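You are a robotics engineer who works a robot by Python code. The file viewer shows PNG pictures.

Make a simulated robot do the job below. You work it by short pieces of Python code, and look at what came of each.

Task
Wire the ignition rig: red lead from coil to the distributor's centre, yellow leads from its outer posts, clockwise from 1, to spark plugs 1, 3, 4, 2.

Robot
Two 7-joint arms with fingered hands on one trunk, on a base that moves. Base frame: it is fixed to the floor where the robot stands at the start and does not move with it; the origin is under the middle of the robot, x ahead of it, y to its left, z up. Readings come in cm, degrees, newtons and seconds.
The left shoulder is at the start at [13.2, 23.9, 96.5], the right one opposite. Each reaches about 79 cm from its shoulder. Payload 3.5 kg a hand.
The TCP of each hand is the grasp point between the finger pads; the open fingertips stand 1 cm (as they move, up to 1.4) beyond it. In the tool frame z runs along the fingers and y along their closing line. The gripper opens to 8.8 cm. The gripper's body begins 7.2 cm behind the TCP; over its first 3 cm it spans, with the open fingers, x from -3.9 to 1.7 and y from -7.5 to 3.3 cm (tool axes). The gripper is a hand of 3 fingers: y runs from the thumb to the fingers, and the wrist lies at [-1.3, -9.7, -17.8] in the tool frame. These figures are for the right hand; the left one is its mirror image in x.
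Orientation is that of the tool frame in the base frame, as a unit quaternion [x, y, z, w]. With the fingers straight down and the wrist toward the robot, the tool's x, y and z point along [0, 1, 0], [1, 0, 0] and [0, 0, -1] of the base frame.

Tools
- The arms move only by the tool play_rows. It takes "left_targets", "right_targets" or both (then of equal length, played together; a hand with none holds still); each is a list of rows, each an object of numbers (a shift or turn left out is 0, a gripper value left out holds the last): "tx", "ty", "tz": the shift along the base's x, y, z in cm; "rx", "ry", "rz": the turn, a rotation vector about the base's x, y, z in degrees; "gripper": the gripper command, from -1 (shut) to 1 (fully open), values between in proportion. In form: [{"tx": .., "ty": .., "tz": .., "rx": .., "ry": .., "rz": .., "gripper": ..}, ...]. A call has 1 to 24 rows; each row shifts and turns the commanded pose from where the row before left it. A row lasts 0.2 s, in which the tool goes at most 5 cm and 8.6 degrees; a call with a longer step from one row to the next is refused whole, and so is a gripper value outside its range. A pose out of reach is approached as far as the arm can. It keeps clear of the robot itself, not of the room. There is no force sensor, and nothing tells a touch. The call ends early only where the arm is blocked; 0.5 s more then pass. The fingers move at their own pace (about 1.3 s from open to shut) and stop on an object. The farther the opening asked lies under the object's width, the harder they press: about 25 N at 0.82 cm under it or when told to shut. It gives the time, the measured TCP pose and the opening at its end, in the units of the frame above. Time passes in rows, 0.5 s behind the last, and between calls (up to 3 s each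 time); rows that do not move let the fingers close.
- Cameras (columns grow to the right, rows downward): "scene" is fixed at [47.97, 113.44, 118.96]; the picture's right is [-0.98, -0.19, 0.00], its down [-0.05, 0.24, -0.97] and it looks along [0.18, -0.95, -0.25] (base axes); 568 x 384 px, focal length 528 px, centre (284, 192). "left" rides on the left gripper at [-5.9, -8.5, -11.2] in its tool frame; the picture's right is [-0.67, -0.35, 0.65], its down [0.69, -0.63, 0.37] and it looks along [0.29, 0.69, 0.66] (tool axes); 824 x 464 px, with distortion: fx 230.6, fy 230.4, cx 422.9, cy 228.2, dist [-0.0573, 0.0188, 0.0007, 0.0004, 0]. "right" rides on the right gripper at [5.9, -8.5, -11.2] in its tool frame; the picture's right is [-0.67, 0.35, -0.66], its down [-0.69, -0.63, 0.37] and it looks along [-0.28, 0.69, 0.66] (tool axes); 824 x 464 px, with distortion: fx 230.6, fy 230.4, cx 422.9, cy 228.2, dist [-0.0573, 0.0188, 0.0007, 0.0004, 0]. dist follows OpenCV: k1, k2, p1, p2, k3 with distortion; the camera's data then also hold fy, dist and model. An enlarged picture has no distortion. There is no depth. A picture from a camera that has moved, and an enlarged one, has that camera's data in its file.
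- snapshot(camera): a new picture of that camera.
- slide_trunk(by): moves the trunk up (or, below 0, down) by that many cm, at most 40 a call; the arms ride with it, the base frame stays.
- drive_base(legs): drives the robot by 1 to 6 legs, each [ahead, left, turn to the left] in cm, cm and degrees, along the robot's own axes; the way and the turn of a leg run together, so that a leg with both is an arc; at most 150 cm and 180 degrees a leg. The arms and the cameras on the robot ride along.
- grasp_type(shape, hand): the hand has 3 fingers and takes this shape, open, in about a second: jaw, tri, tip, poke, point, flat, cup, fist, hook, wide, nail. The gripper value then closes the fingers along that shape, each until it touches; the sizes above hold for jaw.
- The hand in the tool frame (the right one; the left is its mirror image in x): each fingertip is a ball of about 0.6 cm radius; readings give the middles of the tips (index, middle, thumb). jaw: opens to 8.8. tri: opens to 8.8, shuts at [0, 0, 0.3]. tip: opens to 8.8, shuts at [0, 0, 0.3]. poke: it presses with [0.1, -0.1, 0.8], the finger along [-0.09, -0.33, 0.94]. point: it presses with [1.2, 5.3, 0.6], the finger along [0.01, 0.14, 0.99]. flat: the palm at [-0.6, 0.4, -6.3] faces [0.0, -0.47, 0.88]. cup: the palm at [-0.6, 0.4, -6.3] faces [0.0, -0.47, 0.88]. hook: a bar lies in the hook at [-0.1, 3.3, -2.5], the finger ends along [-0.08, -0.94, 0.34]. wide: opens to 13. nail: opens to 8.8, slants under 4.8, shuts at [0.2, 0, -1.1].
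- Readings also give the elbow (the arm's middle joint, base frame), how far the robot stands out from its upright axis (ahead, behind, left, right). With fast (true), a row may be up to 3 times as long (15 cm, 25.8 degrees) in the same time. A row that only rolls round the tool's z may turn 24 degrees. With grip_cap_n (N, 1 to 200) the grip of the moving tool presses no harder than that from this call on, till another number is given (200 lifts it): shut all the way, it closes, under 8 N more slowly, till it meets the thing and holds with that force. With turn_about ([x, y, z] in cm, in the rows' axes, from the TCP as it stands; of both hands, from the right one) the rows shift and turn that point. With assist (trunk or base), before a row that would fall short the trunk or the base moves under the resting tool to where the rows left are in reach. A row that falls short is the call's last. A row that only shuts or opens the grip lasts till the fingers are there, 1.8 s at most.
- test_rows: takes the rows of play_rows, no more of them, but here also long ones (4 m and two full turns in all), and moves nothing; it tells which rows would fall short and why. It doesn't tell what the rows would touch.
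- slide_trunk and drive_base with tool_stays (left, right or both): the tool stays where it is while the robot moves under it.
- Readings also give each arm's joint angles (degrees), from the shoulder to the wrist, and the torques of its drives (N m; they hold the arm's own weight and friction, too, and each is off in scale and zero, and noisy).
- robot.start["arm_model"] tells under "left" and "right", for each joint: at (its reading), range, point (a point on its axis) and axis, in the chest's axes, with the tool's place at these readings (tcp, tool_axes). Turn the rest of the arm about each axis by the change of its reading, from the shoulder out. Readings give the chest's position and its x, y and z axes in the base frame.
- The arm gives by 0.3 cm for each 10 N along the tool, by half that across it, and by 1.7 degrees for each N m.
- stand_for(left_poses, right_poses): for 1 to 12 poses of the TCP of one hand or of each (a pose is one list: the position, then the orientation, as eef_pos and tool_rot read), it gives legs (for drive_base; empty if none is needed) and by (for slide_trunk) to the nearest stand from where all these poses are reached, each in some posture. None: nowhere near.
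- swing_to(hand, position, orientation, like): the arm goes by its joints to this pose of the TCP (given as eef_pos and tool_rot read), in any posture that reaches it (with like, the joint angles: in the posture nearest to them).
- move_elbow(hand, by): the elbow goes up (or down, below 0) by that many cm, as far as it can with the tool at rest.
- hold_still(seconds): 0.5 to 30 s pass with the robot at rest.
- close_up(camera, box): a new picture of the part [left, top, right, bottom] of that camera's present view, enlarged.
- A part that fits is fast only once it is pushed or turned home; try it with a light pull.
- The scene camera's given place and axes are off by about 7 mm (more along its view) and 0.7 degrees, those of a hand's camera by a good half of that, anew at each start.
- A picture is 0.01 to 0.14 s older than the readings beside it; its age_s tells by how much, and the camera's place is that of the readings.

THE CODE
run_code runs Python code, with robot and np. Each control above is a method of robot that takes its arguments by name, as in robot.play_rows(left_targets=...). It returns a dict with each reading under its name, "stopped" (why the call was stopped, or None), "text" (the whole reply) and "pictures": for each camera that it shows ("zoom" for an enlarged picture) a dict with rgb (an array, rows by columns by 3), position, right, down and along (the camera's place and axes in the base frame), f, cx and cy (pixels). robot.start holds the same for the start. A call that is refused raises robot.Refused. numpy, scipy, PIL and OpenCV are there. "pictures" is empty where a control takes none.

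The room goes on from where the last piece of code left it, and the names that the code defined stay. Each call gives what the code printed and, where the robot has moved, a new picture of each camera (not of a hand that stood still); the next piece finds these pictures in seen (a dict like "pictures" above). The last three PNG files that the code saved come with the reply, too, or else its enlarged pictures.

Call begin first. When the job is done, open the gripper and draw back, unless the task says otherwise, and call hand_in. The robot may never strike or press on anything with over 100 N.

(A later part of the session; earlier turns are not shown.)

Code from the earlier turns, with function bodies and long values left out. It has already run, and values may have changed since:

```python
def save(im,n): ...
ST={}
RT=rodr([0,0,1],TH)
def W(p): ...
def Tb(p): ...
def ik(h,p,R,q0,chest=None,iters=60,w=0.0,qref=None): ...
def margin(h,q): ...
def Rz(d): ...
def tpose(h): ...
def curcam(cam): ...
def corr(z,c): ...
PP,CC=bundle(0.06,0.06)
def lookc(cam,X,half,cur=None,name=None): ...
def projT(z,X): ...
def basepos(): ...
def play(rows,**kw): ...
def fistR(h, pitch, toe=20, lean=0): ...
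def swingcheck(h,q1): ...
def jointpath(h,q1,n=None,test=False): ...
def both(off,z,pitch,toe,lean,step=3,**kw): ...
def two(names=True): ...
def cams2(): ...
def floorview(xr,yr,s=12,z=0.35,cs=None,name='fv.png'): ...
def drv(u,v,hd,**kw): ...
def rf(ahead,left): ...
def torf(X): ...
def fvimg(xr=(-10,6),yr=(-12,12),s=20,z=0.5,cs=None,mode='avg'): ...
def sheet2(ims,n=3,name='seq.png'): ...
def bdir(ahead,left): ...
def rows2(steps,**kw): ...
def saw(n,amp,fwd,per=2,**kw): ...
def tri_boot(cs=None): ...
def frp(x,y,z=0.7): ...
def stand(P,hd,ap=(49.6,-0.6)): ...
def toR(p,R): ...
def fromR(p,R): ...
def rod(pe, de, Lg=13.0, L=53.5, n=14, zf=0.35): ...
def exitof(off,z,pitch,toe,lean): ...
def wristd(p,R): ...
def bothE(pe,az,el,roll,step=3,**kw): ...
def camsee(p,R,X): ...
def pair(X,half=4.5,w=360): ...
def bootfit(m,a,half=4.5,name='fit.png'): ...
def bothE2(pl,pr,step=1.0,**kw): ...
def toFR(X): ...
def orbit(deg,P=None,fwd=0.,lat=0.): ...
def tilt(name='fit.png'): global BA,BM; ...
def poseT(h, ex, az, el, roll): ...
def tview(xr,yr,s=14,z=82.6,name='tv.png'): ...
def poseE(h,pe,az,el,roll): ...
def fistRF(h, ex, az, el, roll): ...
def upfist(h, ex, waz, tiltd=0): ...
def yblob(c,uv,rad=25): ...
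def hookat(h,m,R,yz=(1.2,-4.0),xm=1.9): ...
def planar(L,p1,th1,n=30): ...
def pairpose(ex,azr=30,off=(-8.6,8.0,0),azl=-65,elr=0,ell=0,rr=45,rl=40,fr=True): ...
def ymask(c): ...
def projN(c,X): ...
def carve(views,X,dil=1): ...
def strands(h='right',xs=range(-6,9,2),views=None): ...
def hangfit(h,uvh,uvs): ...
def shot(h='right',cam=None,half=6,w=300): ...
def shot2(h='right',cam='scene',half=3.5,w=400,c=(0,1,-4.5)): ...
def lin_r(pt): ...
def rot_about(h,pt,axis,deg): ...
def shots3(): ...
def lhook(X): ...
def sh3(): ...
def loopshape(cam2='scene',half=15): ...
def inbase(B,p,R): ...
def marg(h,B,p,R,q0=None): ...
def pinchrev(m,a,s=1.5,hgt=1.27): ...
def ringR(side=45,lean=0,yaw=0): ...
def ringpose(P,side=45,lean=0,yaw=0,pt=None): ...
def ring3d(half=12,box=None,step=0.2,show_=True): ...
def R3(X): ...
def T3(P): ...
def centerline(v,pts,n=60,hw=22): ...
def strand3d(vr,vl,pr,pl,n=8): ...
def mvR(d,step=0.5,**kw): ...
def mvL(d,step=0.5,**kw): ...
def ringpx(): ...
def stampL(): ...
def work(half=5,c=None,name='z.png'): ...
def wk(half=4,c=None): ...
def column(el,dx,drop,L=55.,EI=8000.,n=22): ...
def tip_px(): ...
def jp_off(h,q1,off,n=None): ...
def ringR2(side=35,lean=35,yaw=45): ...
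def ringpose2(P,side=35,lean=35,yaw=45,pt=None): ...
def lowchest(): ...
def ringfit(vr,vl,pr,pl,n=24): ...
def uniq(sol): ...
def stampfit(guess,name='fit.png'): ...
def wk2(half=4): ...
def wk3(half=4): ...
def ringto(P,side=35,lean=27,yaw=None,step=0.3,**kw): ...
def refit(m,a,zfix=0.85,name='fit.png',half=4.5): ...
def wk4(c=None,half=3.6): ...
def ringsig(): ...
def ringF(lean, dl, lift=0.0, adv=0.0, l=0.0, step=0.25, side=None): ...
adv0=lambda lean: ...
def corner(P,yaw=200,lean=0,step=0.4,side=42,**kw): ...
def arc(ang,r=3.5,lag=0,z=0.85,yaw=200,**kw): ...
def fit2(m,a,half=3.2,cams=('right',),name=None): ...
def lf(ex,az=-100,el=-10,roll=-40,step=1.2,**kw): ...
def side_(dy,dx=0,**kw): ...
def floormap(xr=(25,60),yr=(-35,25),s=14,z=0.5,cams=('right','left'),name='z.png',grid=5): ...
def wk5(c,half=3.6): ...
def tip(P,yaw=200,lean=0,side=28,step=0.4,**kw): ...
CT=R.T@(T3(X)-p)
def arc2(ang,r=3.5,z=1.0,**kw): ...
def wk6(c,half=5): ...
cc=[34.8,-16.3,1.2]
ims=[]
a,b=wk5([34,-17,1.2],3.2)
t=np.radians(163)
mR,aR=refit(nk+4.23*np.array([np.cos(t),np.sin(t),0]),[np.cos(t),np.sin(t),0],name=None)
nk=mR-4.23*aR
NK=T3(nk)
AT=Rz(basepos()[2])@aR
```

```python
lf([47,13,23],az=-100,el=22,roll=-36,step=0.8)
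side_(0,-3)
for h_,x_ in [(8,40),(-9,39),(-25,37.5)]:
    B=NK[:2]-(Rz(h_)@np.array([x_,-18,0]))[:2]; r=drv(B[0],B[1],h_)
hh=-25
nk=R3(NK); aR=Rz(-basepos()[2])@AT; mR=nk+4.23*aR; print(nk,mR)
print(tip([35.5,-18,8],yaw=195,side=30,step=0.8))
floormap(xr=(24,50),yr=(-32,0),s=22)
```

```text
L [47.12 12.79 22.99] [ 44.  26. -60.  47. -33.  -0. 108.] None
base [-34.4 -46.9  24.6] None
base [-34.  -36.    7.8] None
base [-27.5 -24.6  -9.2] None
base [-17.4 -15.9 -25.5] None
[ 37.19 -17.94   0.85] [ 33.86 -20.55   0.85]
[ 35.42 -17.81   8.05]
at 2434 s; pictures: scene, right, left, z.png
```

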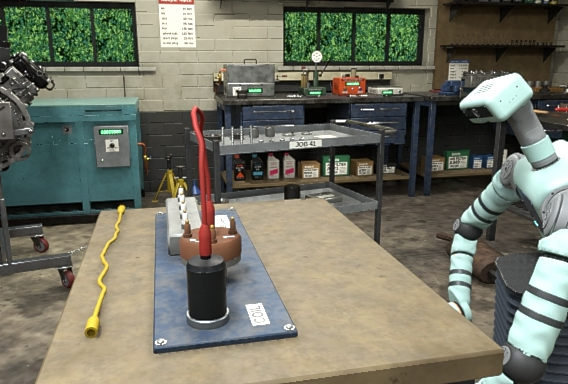

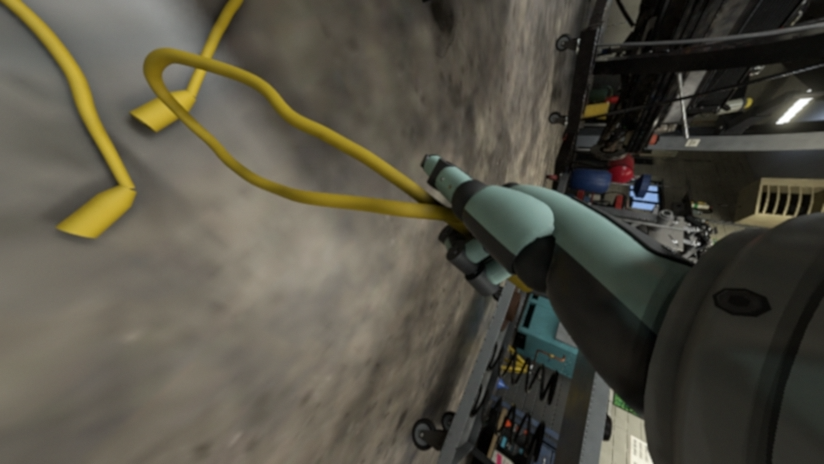

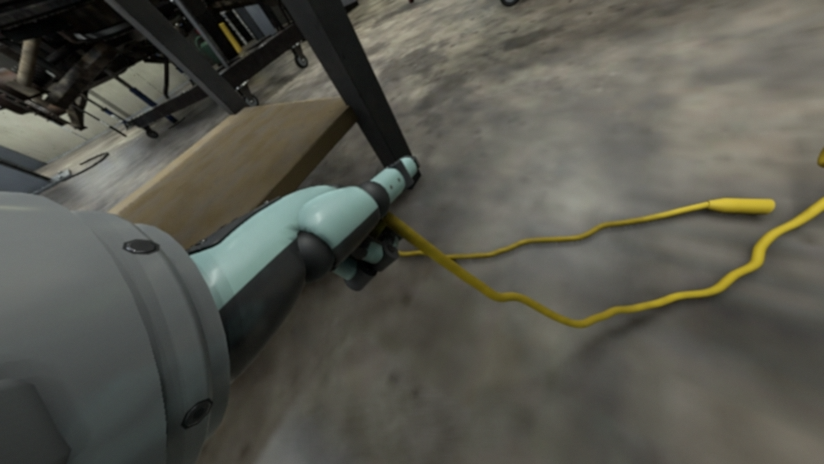

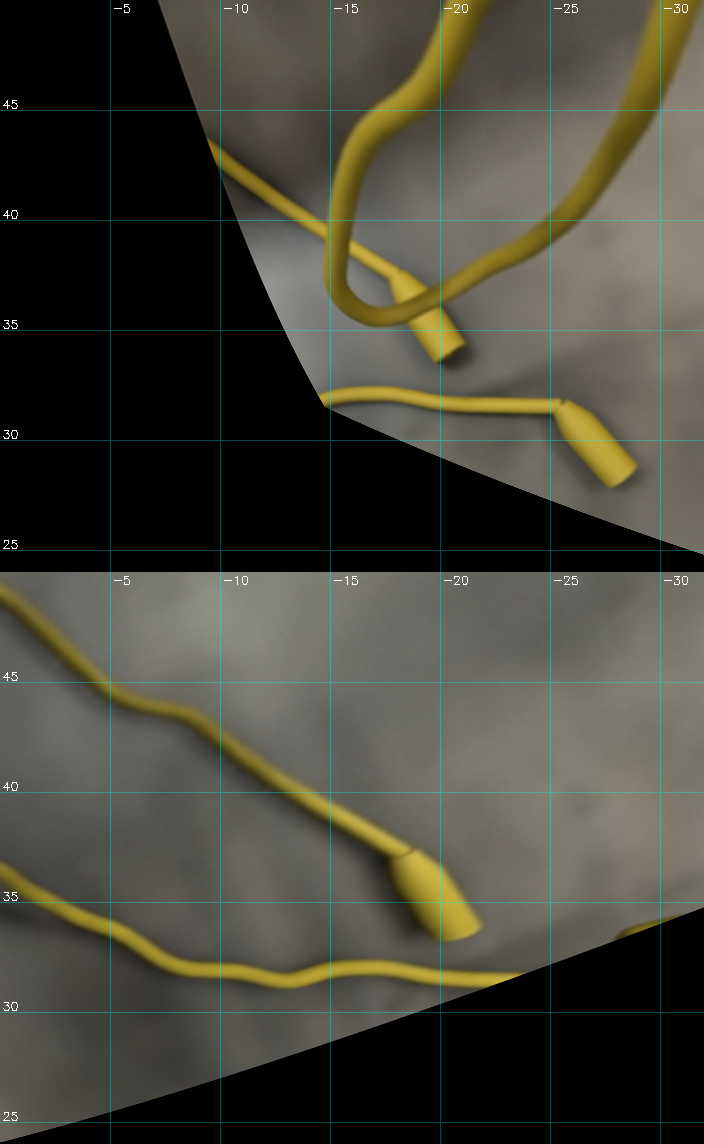

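```python
lf([47,13,23],az=-106,el=24,roll=-36,step=0.8)
mR,aR=refit(mR,aR,name=None); nk=mR-4.23*aR
ims=[]; cc=[34.8,-18.3,1.2]
print(arc2(252,3.4,3.3,yaw=205,side=28,step=0.7)); robot.hold_still(seconds=1.5); print(arc2(252,3.4,1.15,yaw=205,side=28)); wk5(cc,3.8)
for ang,yaw in [(228,198),(210,190),(197,185)]:
    print(arc2(ang,3.4,1.15,yaw=yaw,side=28,step=0.25)); wk5(cc,3.8)
sheet2(ims,2)
```

```text
L [47.11 13.11 22.87] [ 46.  24. -59.  40. -37.  11. 102.] None
mouth [ 33.94 -20.51   0.85] axis [-0.83 -0.56  0.  ] neck [ 37.43 -18.12   0.83]
[ 36.36 -21.44   3.3 ]
[ 36.48 -21.49   0.92]
[ 35.09 -20.37   1.27]
[ 34.5  -19.94   1.22]
[ 34.13 -19.06   1.16]
at 2448 s; pictures: scene, right, left, seq.png
```

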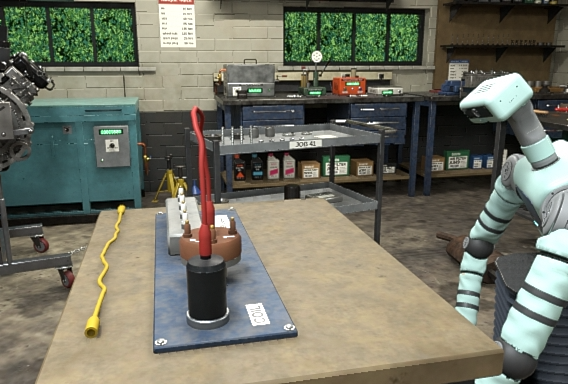

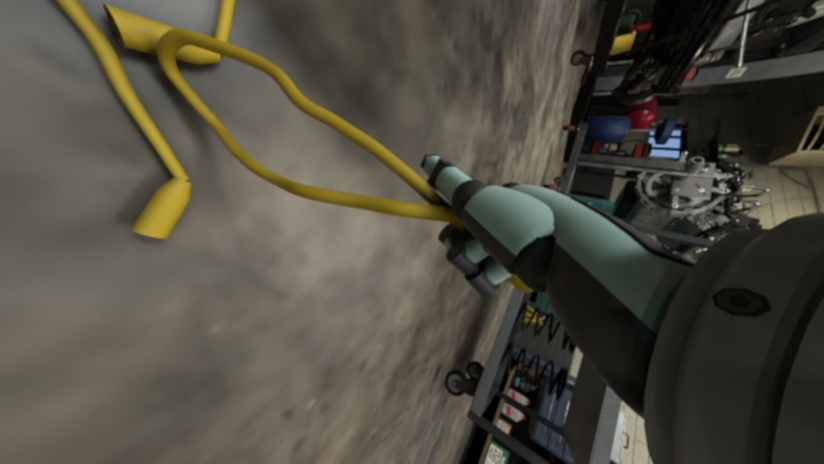

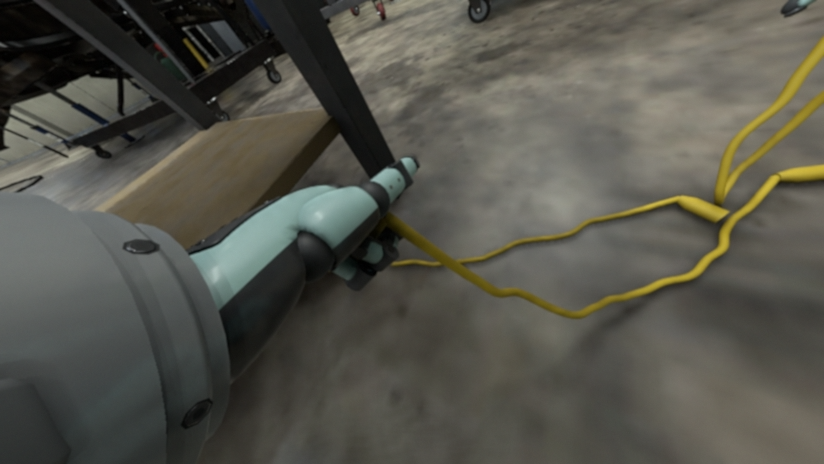

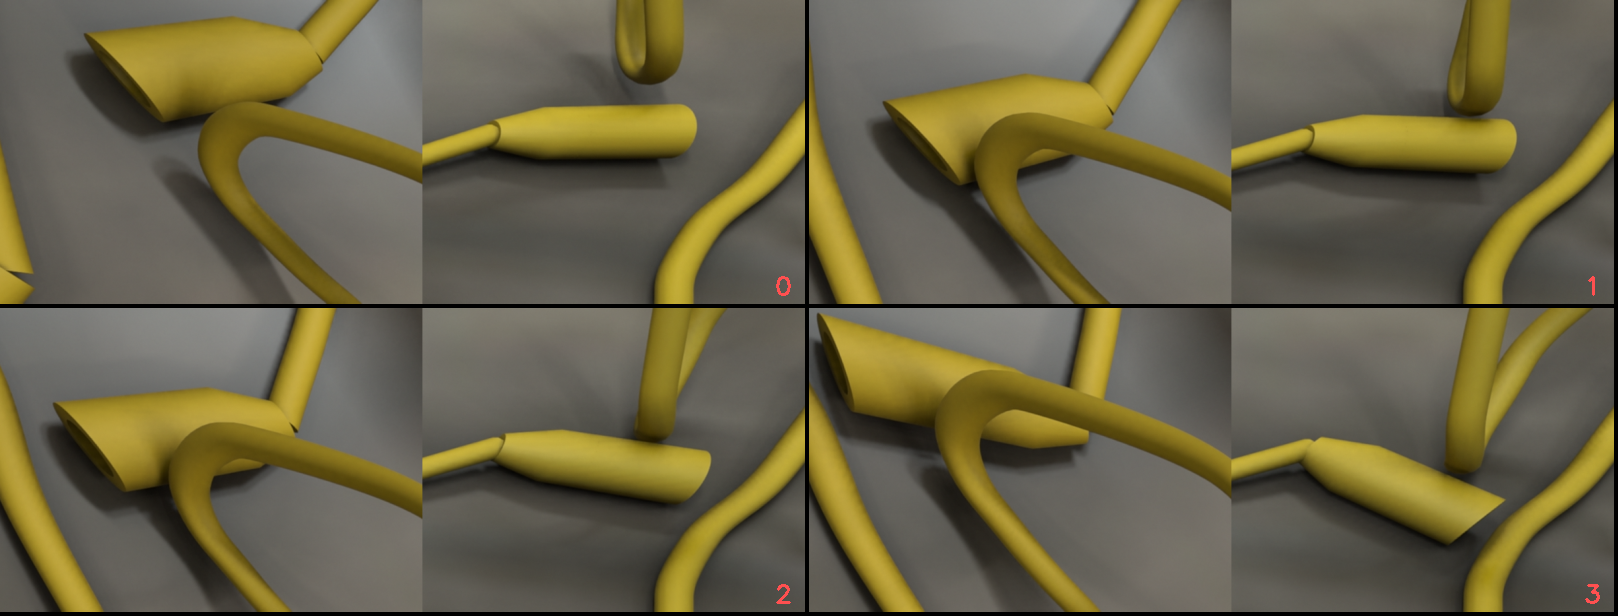

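```python
print(tip([34.5,-19.8,3.5],yaw=190,side=30,step=0.5))
t=np.radians(173); mR,aR=refit(nk+4.23*np.array([np.cos(t),np.sin(t),0]),[np.cos(t),np.sin(t),0],name=None); nk=mR-4.23*aR
td=np.array([np.cos(np.radians(54)),np.sin(np.radians(54)),0]); tn=np.array([-td[1],td[0],0])
PC=nk+1.0*td+0.1*tn
print(tip([PC[0],PC[1],3.3],yaw=228,side=33,step=0.6),ST['right_joint angles'],ST['stopped']); robot.hold_still(seconds=2)
ims=[]; cc=[35.3,-17.8,1.3]
print(tip([PC[0],PC[1],2.0],yaw=228,side=33,step=0.3)); wk5(cc,3.8)
sheet2(ims,2)
```

```text
[ 34.53 -19.87   3.34]
mouth [ 33.03 -17.05   0.85] axis [-0.98  0.2   0.  ] neck [ 37.17 -17.9    0.84]
[ 37.61 -17.04   3.41] [61.2, 34.0, -104.3, 55.7, -17.3, -38.1, 86.2] None
[ 37.64 -16.99   1.94]
at 2458 s; pictures: scene, right, seq.png
```

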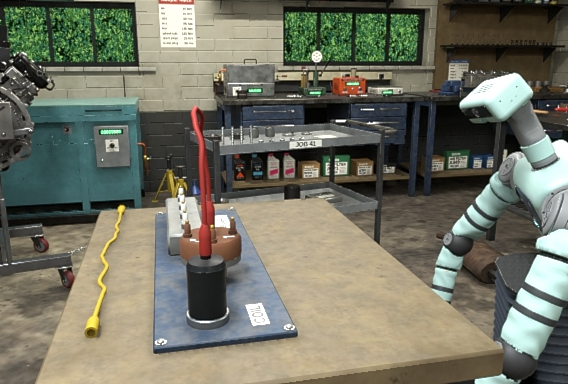

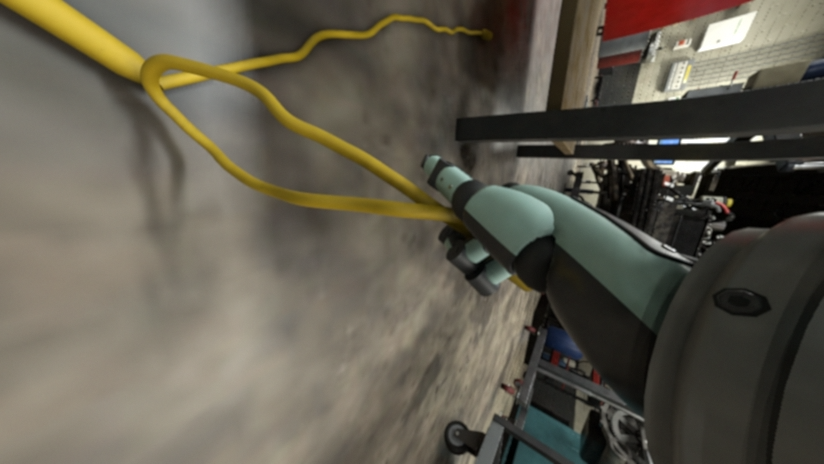

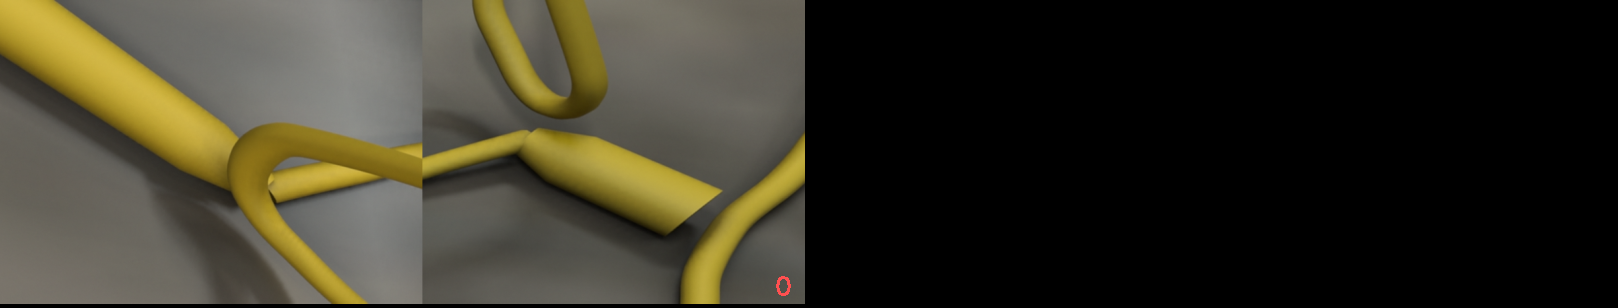

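```python
ims=[]; PC=nk+1.8*td+0.1*tn
print(tip([PC[0],PC[1],2.1],yaw=228,side=33,step=0.3)); robot.hold_still(seconds=1); wk5(cc,3.8)
for zz,dy in [(1.3,-0.1),(0.7,-0.3),(0.1,-0.6)]:
    P=PC+dy*tn; print(tip([P[0],P[1],zz],yaw=228,side=33,step=0.25),ST['right_joint angles'][3]); wk5(cc,3.8)
sheet2(ims,2)
```

```text
[ 38.21 -16.42   2.01]
[ 38.12 -16.43   1.34] 43.1
[ 38.31 -16.54   0.64] 38.7
[ 38.76 -16.75   0.1 ] 32.7
at 2464 s; pictures: scene, right, seq.png
```

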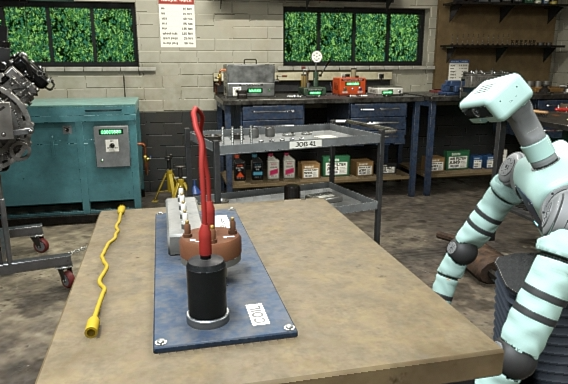

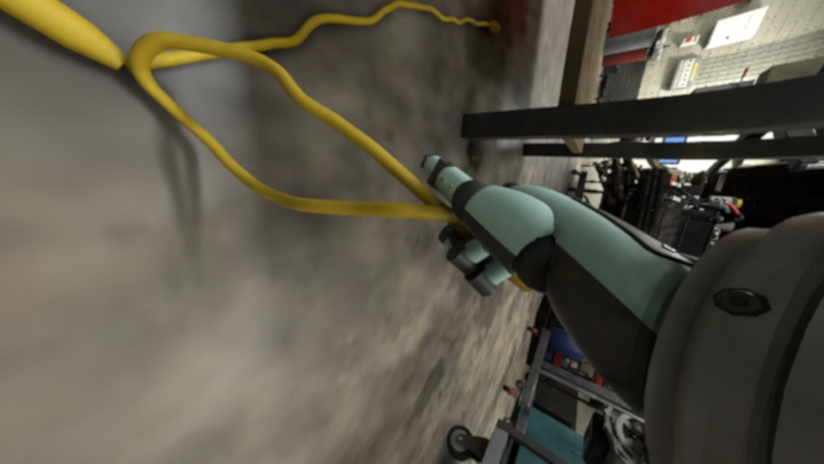

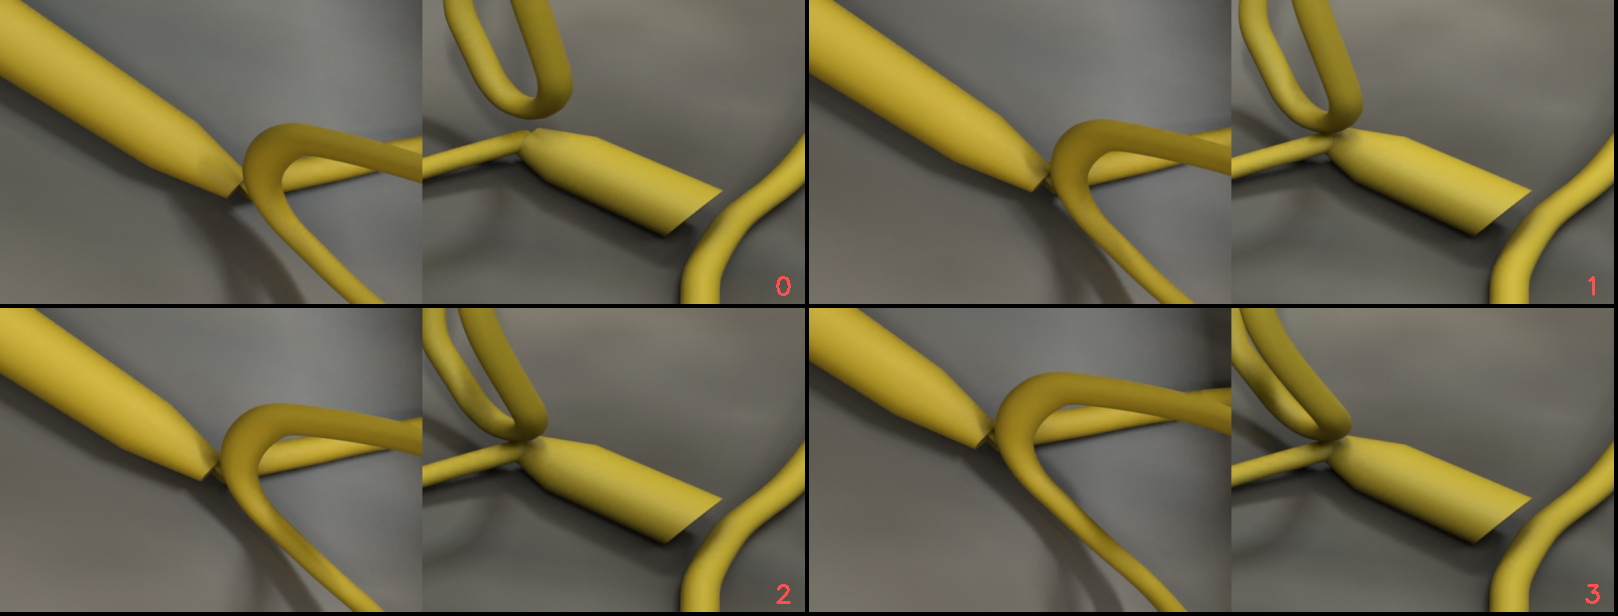

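```python
ims=[]; P0=PC-0.6*tn
for d,zz in [(0.8,0.5),(1.6,0.6),(2.4,0.7),(3.2,0.8)]:
    P=P0+d*np.array([0.92,0.38,0]); print(tip([P[0],P[1],zz],yaw=228,side=33,step=0.25),ST['right_joint angles'][3],ST['stopped']); wk5(cc,3.8)
    if ST['stopped']: break
sheet2(ims,2)
```

```text
[ 39.43 -16.5    0.52] 34.1 None
[ 40.25 -16.25   0.66] 31.2 None
[ 40.68 -15.74   0.48] 29.6 None
[ 41.61 -15.41   0.99] 27.7 None
at 2469 s; pictures: scene, right, seq.png
```

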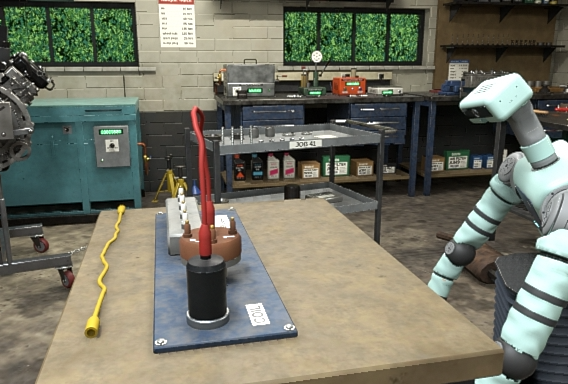

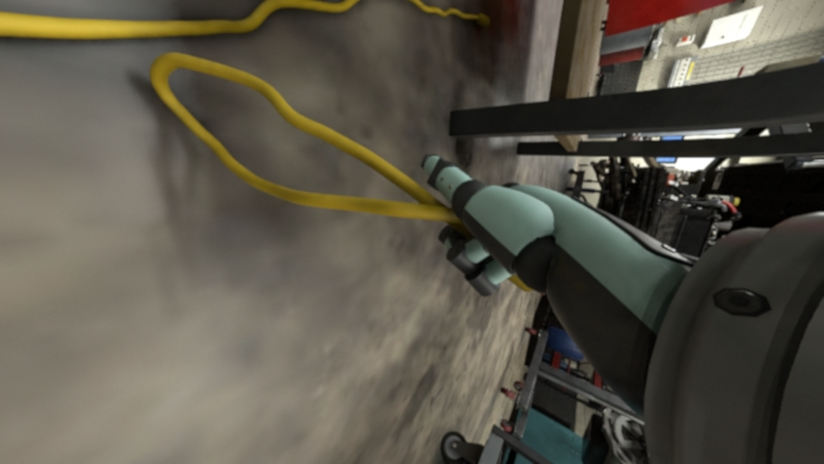

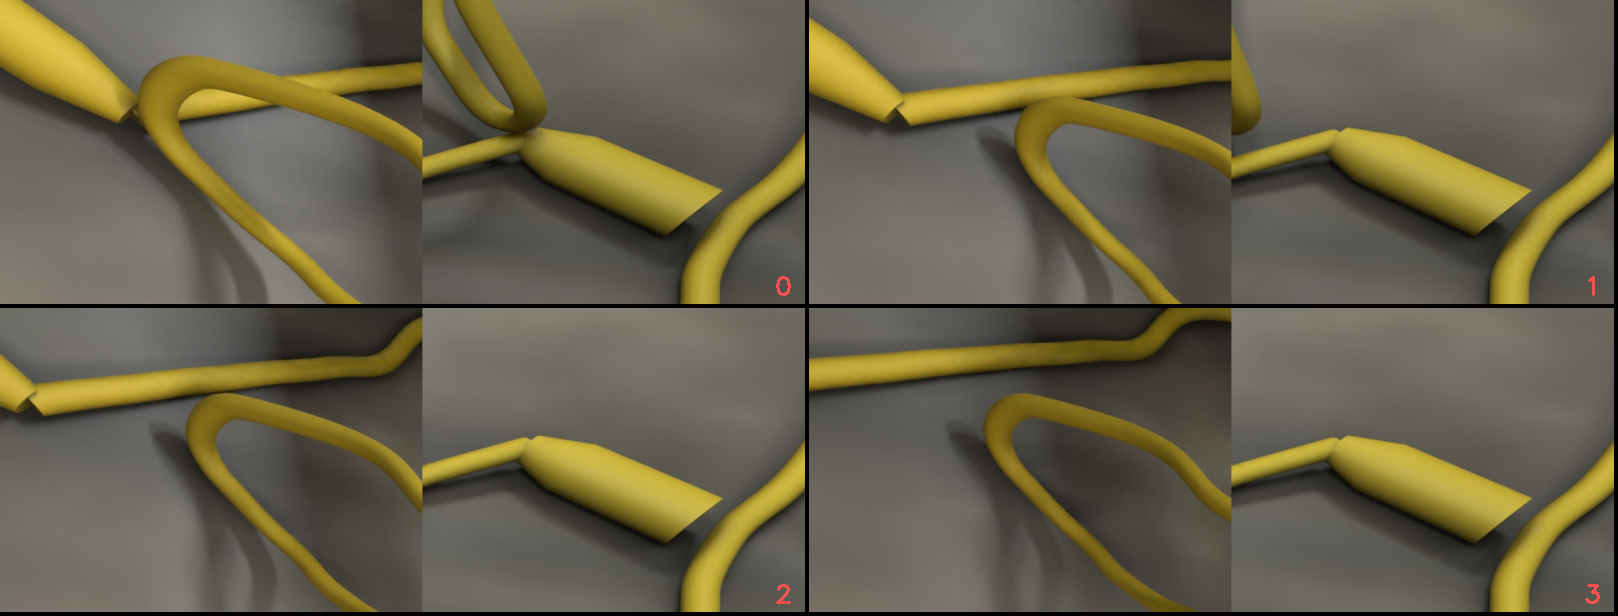

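```python
ims=[]; PC=nk+2.5*td+0.15*tn
print(tip([41,-16,3.0],yaw=228,side=33,step=0.5)); print(tip([PC[0],PC[1],2.6],yaw=228,side=33,step=0.5)); robot.hold_still(seconds=2)
for zz,dy in [(1.9,0),(1.3,-0.05),(0.7,-0.2),(0.1,-0.45)]:
    P=PC+dy*tn; print(tip([P[0],P[1],zz],yaw=228,side=33,step=0.25),ST['right_joint angles'][3]); wk5(cc+np.array([0.6,0.3,0]),3.8)
sheet2(ims,2)
```

```text
[ 40.95 -16.06   3.  ]
[ 38.38 -15.73   2.57]
[ 38.59 -15.84   1.97] 46.1
[ 38.64 -15.97   1.1 ] 41.3
[ 38.77 -15.68   0.71] 37.9
[ 38.65 -16.02   0.38] 33.3
at 2478 s; pictures: scene, right, seq.png
```

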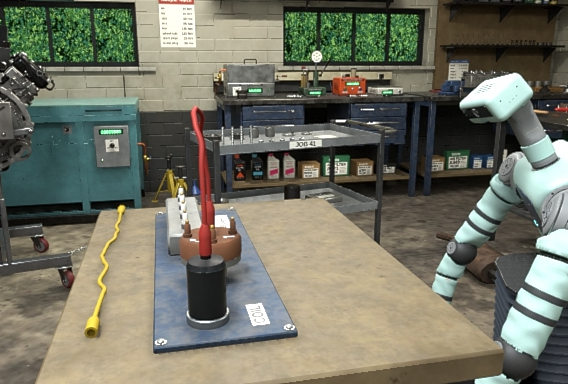

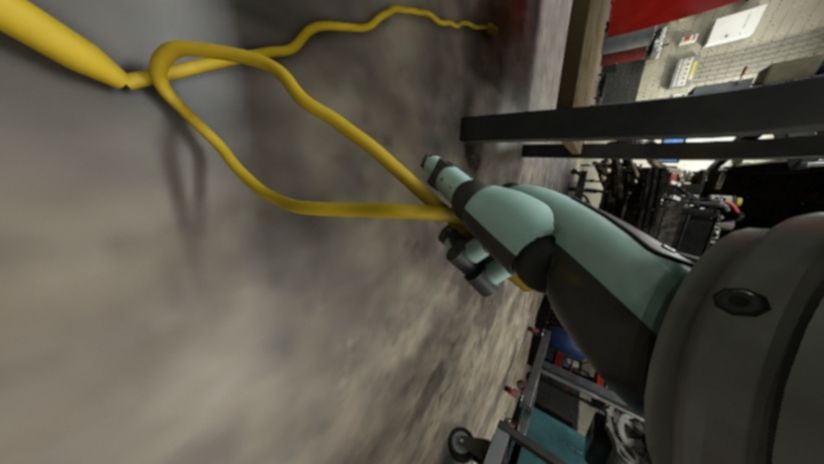

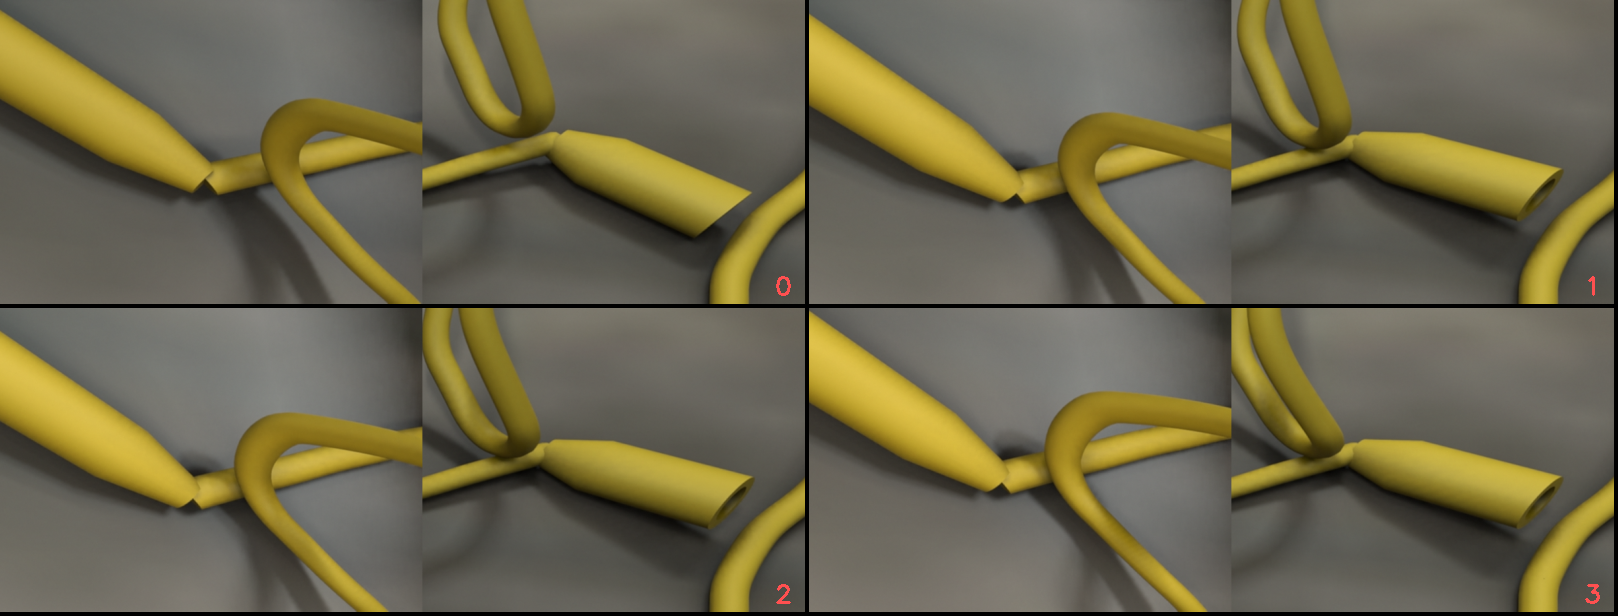

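```python
cL=corr(curcam('left'),CC['left']); p0,R0=tpose('left')
def predpx(ex,az,el,roll,X):
    p,R=fistRF('left',ex,az,el,roll); Xr=R0@(R.T@(T3(X)-p))+p0
    q,e,pts=ik('left',W(p),RT@R,ST['left_joint angles']); return projT(cL,Xr)[0].round(),round(e,2),round(q[3])
for ex in [[50,14,22.5],[52,17,23],[53,19,23.5]]:
    for az,el,roll in [(-110,15,-36),(-125,15,-36),(-135,10,-36),(-120,10,-25),(-130,5,-25),(-115,15,-25)]:
        print(ex,az,el,roll,predpx(ex,az,el,roll,[34,-17.5,1]))
```

```text
[50, 14, 22.5] -110 15 -36 (array([809., 145.]), np.float64(0.0), 32)
[50, 14, 22.5] -125 15 -36 (array([687., 118.]), np.float64(0.47), 16)
[50, 14, 22.5] -135 10 -36 (array([648.,  82.]), np.float64(0.67), 17)
[50, 14, 22.5] -120 10 -25 (array([698.,  73.]), np.float64(0.0), 30)
[50, 14, 22.5] -130 5 -25 (array([665.,  26.]), np.float64(0.0), 31)
[50, 14, 22.5] -115 15 -25 (array([694., 116.]), np.float64(0.0), 25)
[52, 17, 23] -110 15 -36 (array([875., 125.]), np.float64(0.0), 24)
[52, 17, 23] -125 15 -36 (array([711., 103.]), np.float64(2.25), 3)
[52, 17, 23] -135 10 -36 (array([666.,  65.]), np.float64(2.36), 3)
[52, 17, 23] -120 10 -25 (array([729.,  53.]), np.float64(0.0), 20)
[52, 17, 23] -130 5 -25 (array([691.,   0.]), np.float64(0.0), 21)
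[52, 17, 23] -115 15 -25 (array([723., 101.]), np.float64(0.27), 8)
[53, 19, 23.5] -110 15 -36 (array([913., 112.]), np.float64(0.0), 20)
[53, 19, 23.5] -125 15 -36 (array([723.,  94.]), np.float64(2.5), 3)
[53, 19, 23.5] -135 10 -36 (array([674.,  56.]), np.float64(2.58), 4)
[53, 19, 23.5] -120 10 -25 (array([746.,  40.]), np.float64(0.06), 11)
[53, 19, 23.5] -130 5 -25 (array([704., -14.]), np.float64(0.02), 13)
[53, 19, 23.5] -115 15 -25 (array([737.,  93.]), np.float64(0.83), 19)
at 2478 s; pictures: none, as the robot has not moved
```

```python
ims=[]; cc=[34.3,-17.5,1]
for ex in [[48.5,13,23],[50.3,14.2,23.2],[51.2,15.1,23.5]]:
    lf(ex,az=-116,el=12,roll=-27,step=0.5); wk6(cc,4)
    if ST['stopped']: break
sheet2(ims,3)
```

```text
L [48.53 13.02 23.13] [  68.   27. -108.   44.  -24.   -1.  129.] None
L [50.42 14.22 23.18] [  68.   26. -106.   38.  -26.    6.  126.] None
L [51.02 15.09 23.54] [  68.   28. -105.   38.  -26.    6.  125.] None
at 2482 s; pictures: scene, left, seq.png
```

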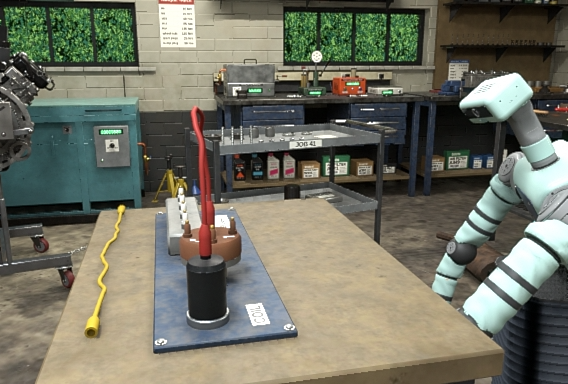

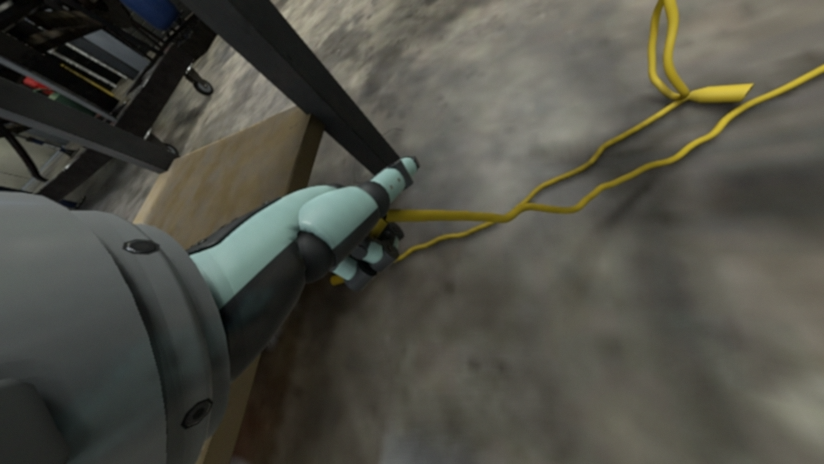

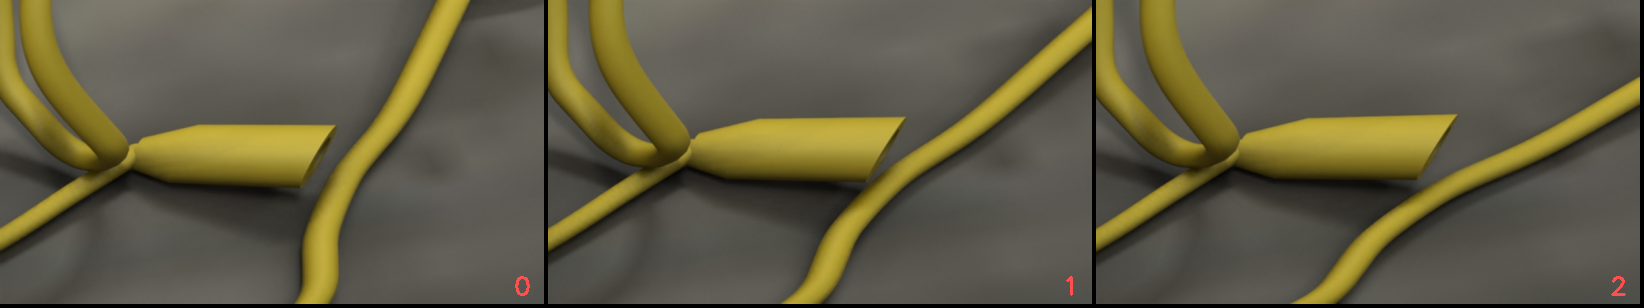

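```python
import inspect
ims=[]
a=lookc('left',T3([34.3,-17.5,1]),5); b=lookc('right',T3([34.3,-17.5,1]),5)
print(a['rgb'].shape,b['rgb'].shape)
save(np.vstack([a['rgb'],b['rgb']]) if a['rgb'].shape==b['rgb'].shape else a['rgb'],'z1.png')
floormap((20,50),(-32,-5),s=24,z=0.5,name='z2.png')
```

```text
(460, 824, 3) (460, 824, 3)
at 2482 s; pictures: z1.png, z2.png
```

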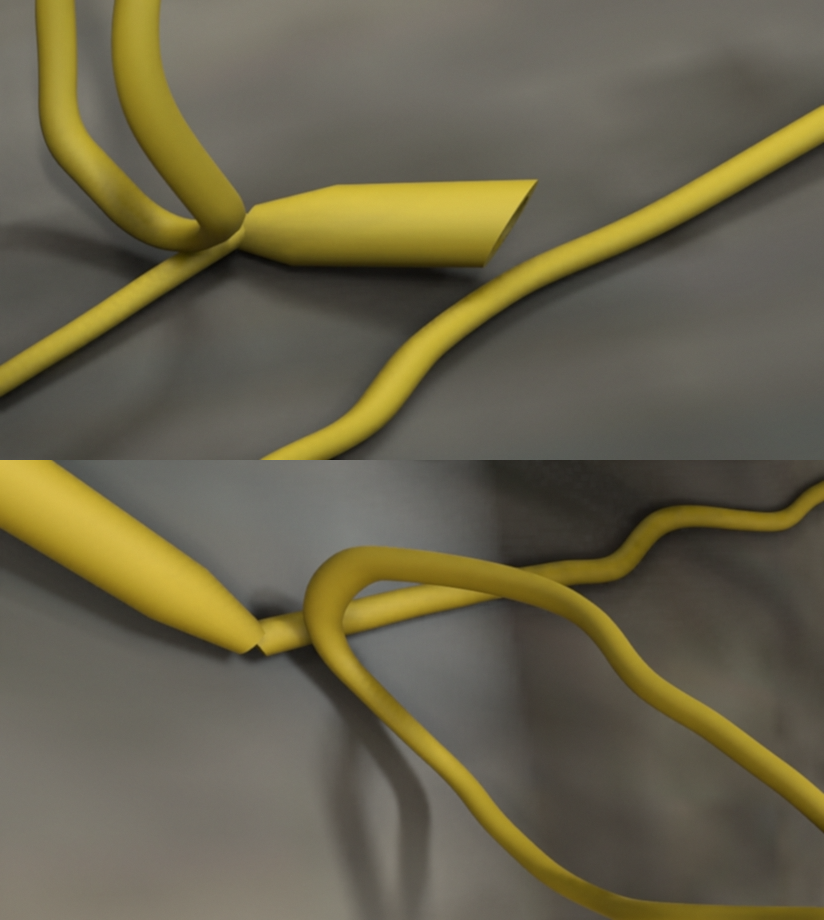

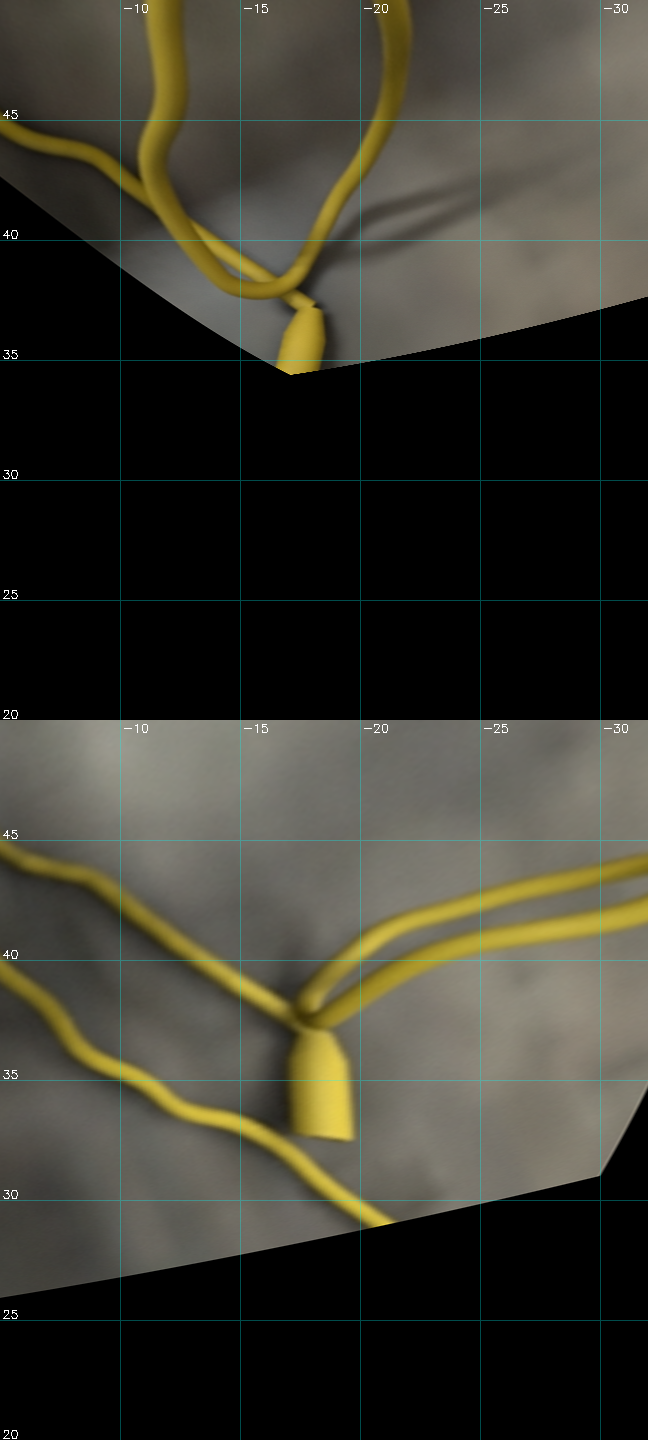

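```python
a=curcam('left'); b=curcam('right'); s=curcam('scene')
save(np.vstack([a['rgb'],b['rgb']]),'z1.png')
floormap((15,65),(-35,25),s=12,z=0.4,cams=('left',),name='z2.png')
z=lookc('scene',T3([34.3,-17.5,1]),30); save(z['rgb'],'z3.png')
```

```text
at 2482 s; pictures: z1.png, z2.png, z3.png
```

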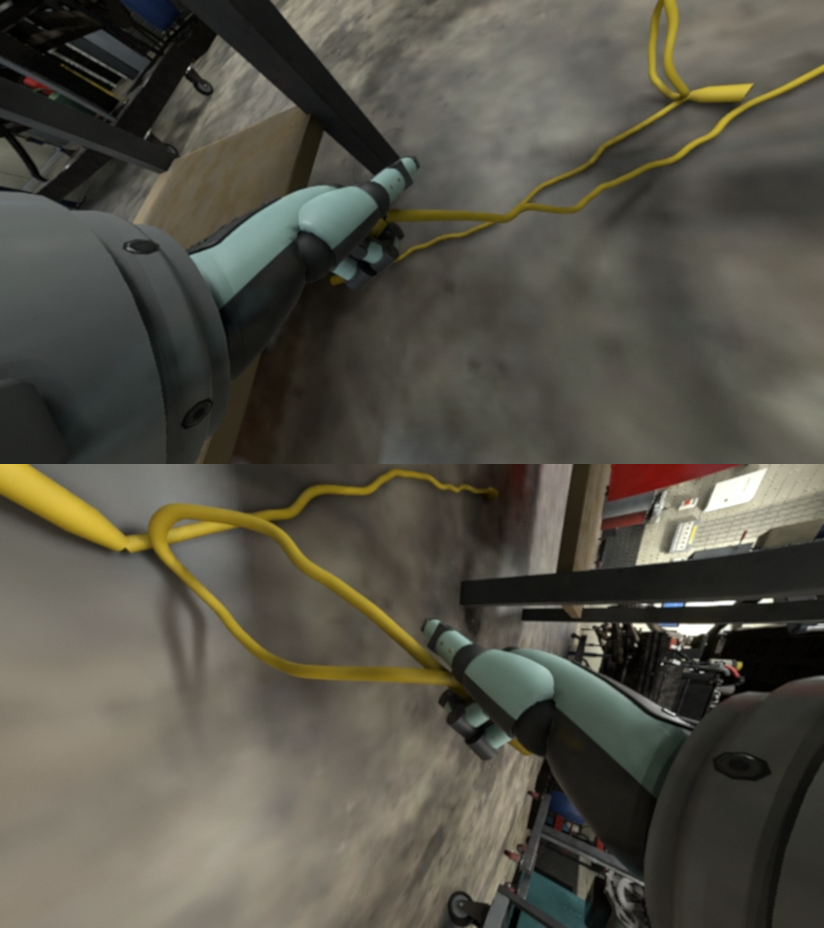

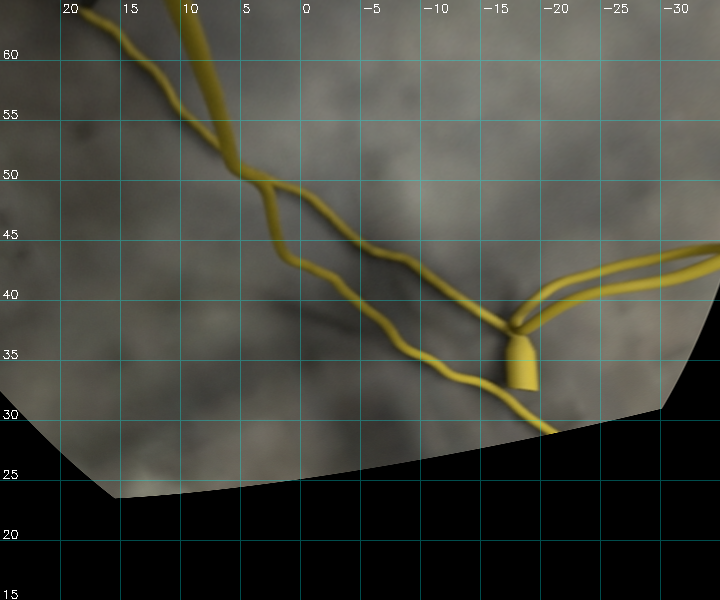

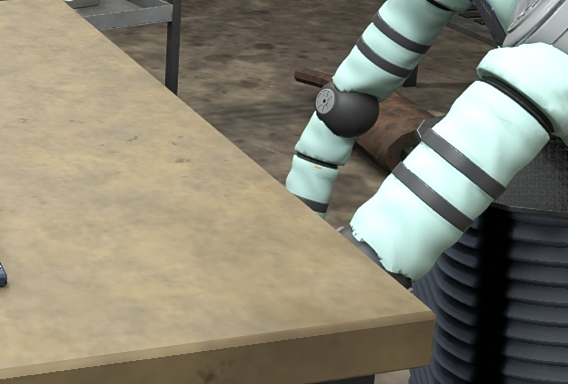

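```python
print(basepos(),hh)
p,R=tpose('right'); print('R tcp',R3(p),'tip',R3(p+R@CT)); p,R=tpose('left'); print('L tcp',R3(p))
print({k:ST[k] for k in ST if 'chest' in k or 'elbow' in k or 'stands' in k})
```

```text
(np.float64(-17.4582214833193), np.float64(-15.875241813571485), -25.5) -25
R tcp [ 50.01 -23.6   15.38] tip [ 38.74 -16.04   0.34]
L tcp [50.23 17.01 18.73]
{'left_elbow': [27.55, 7.1, 63.47], 'right_elbow': [21.04, -51.1, 60.41], 'stands out': [56.5, 25.5, 37.0, 35.7], 'chest position': [2.68, -21.91, 88.61], 'chest axes': [[0.8582, -0.0281, -0.5125], [0.0327, 0.9995, -0.0001], [0.5122, -0.0167, 0.8587]]}
at 2482 s; pictures: none, as the robot has not moved
```

```python
q=np.array(ST['left_joint angles'])
def chkL(path,q=None):
    q=np.array(ST['left_joint angles']) if q is None else q
    for ex,az,el,roll in path:
        p,R=fistRF('left',ex,az,el,roll); q,e,pts=ik('left',W(p),RT@R,q,w=0.3)
        print(ex,az,el,roll,q.round().astype(int).tolist(),round(e,2),round(margin('left',q)),'elb',R3(Tb(pts[3])).round() if len(pts)>3 else '')
    return q
chkL([((45,12,30),-105,10,-27),((40,8,40),-100,10,-20),((38,5,50),-95,5,-10),((36,2,55),-95,0,0),((34,10,45),-90,0,-15),((33,20,32),-90,0,-35),((33,28,20),-90,0,-45),((33,15,20),-90,0,-45),((33,5,20),-90,0,-50),((33,5,17),-90,0,-50),((43,4,19),-110,0,-40),((48,10,20),-116,8,-32)])
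```

```text
(45, 12, 30) -105 10 -27 [42, 38, -58, 81, 30, -42, 61] 0.0 61 elb [26. 38. 61.]
(40, 8, 40) -100 10 -20 [30, 35, -45, 110, 39, -80, 72] 0.0 34 elb [20. 38. 60.]
(38, 5, 50) -95 5 -10 [61, 45, -69, 128, 70, -106, 119] 0.0 16 elb [35. 39. 67.]
(36, 2, 55) -95 0 0 [97, 42, -93, 129, 92, -93, 135] 0.0 15 elb [46. 32. 78.]
(34, 10, 45) -90 0 -15 [16, 25, -37, 128, 38, -115, 86] 0.0 16 elb [11. 35. 59.]
(33, 20, 32) -90 0 -35 [2, 30, -30, 102, -8, -47, 68] 0.0 42 elb [ 5. 38. 62.]
(33, 28, 20) -90 0 -45 [11, 8, 6, 54, -43, 11, 42] 0.0 31 elb [ 8. 28. 58.]
(33, 15, 20) -90 0 -45 [12, -9, 10, 55, -11, 8, -4] 0.0 14 elb [ 8. 19. 58.]
(33, 5, 20) -90 0 -50 [21, -4, -29, 38, 61, 39, -61] 0.0 19 elb [13. 20. 57.]
(33, 5, 17) -90 0 -50 [39, -9, -55, 3, 69, 51, -37] 2.28 1 elb [20. 15. 58.]
(43, 4, 19) -110 0 -40 [66, -3, -146, 27, -163, 33, -31] 13.05 1 elb [30. 16. 60.]
(48, 10, 20) -116 8 -32 [62, 9, -117, 14, -123, -9, -120] 0.0 12 elb [31. 22. 60.]
at 2482 s; pictures: none, as the robot has not moved
```

```python
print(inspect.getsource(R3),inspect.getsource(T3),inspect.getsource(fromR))
B0=tuple(float(x) for x in basepos())
def F3(p): return np.round(Rz(-B0[2])@(np.array(p,float)-np.array([B0[0],B0[1],0])),2)
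def TF(p): return Rz(B0[2])@np.array(p,float)+np.array([B0[0],B0[1],0])
def baseF():
    u,v,h=basepos(); return F3([u,v,0])[:2],round(h-B0[2],2)
def drvF(x,y,dh=0,**kw):
    t=TF([x,y,0]); r=drv(t[0],t[1],B0[2]+dh,**kw); print('baseF',baseF()); return r
print(tip(np.r_[(PC-0.45*tn)[:2],8],yaw=228,side=33,step=1.0))
lf((45,12,30),-105,10,-27,step=2.5)
lf((36,10,36),-95,8,-25,step=2.5)
ims=[]; wk6([34.3,-17.5,1],12); sheet2(ims,1)
```

```text
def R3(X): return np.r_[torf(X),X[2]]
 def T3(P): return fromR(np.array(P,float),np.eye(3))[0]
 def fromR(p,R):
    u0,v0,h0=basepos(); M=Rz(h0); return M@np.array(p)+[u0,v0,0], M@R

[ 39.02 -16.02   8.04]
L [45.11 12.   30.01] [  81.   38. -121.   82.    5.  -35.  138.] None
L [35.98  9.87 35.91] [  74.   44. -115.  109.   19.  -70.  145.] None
at 2488 s; pictures: scene, right, left, seq.png
```

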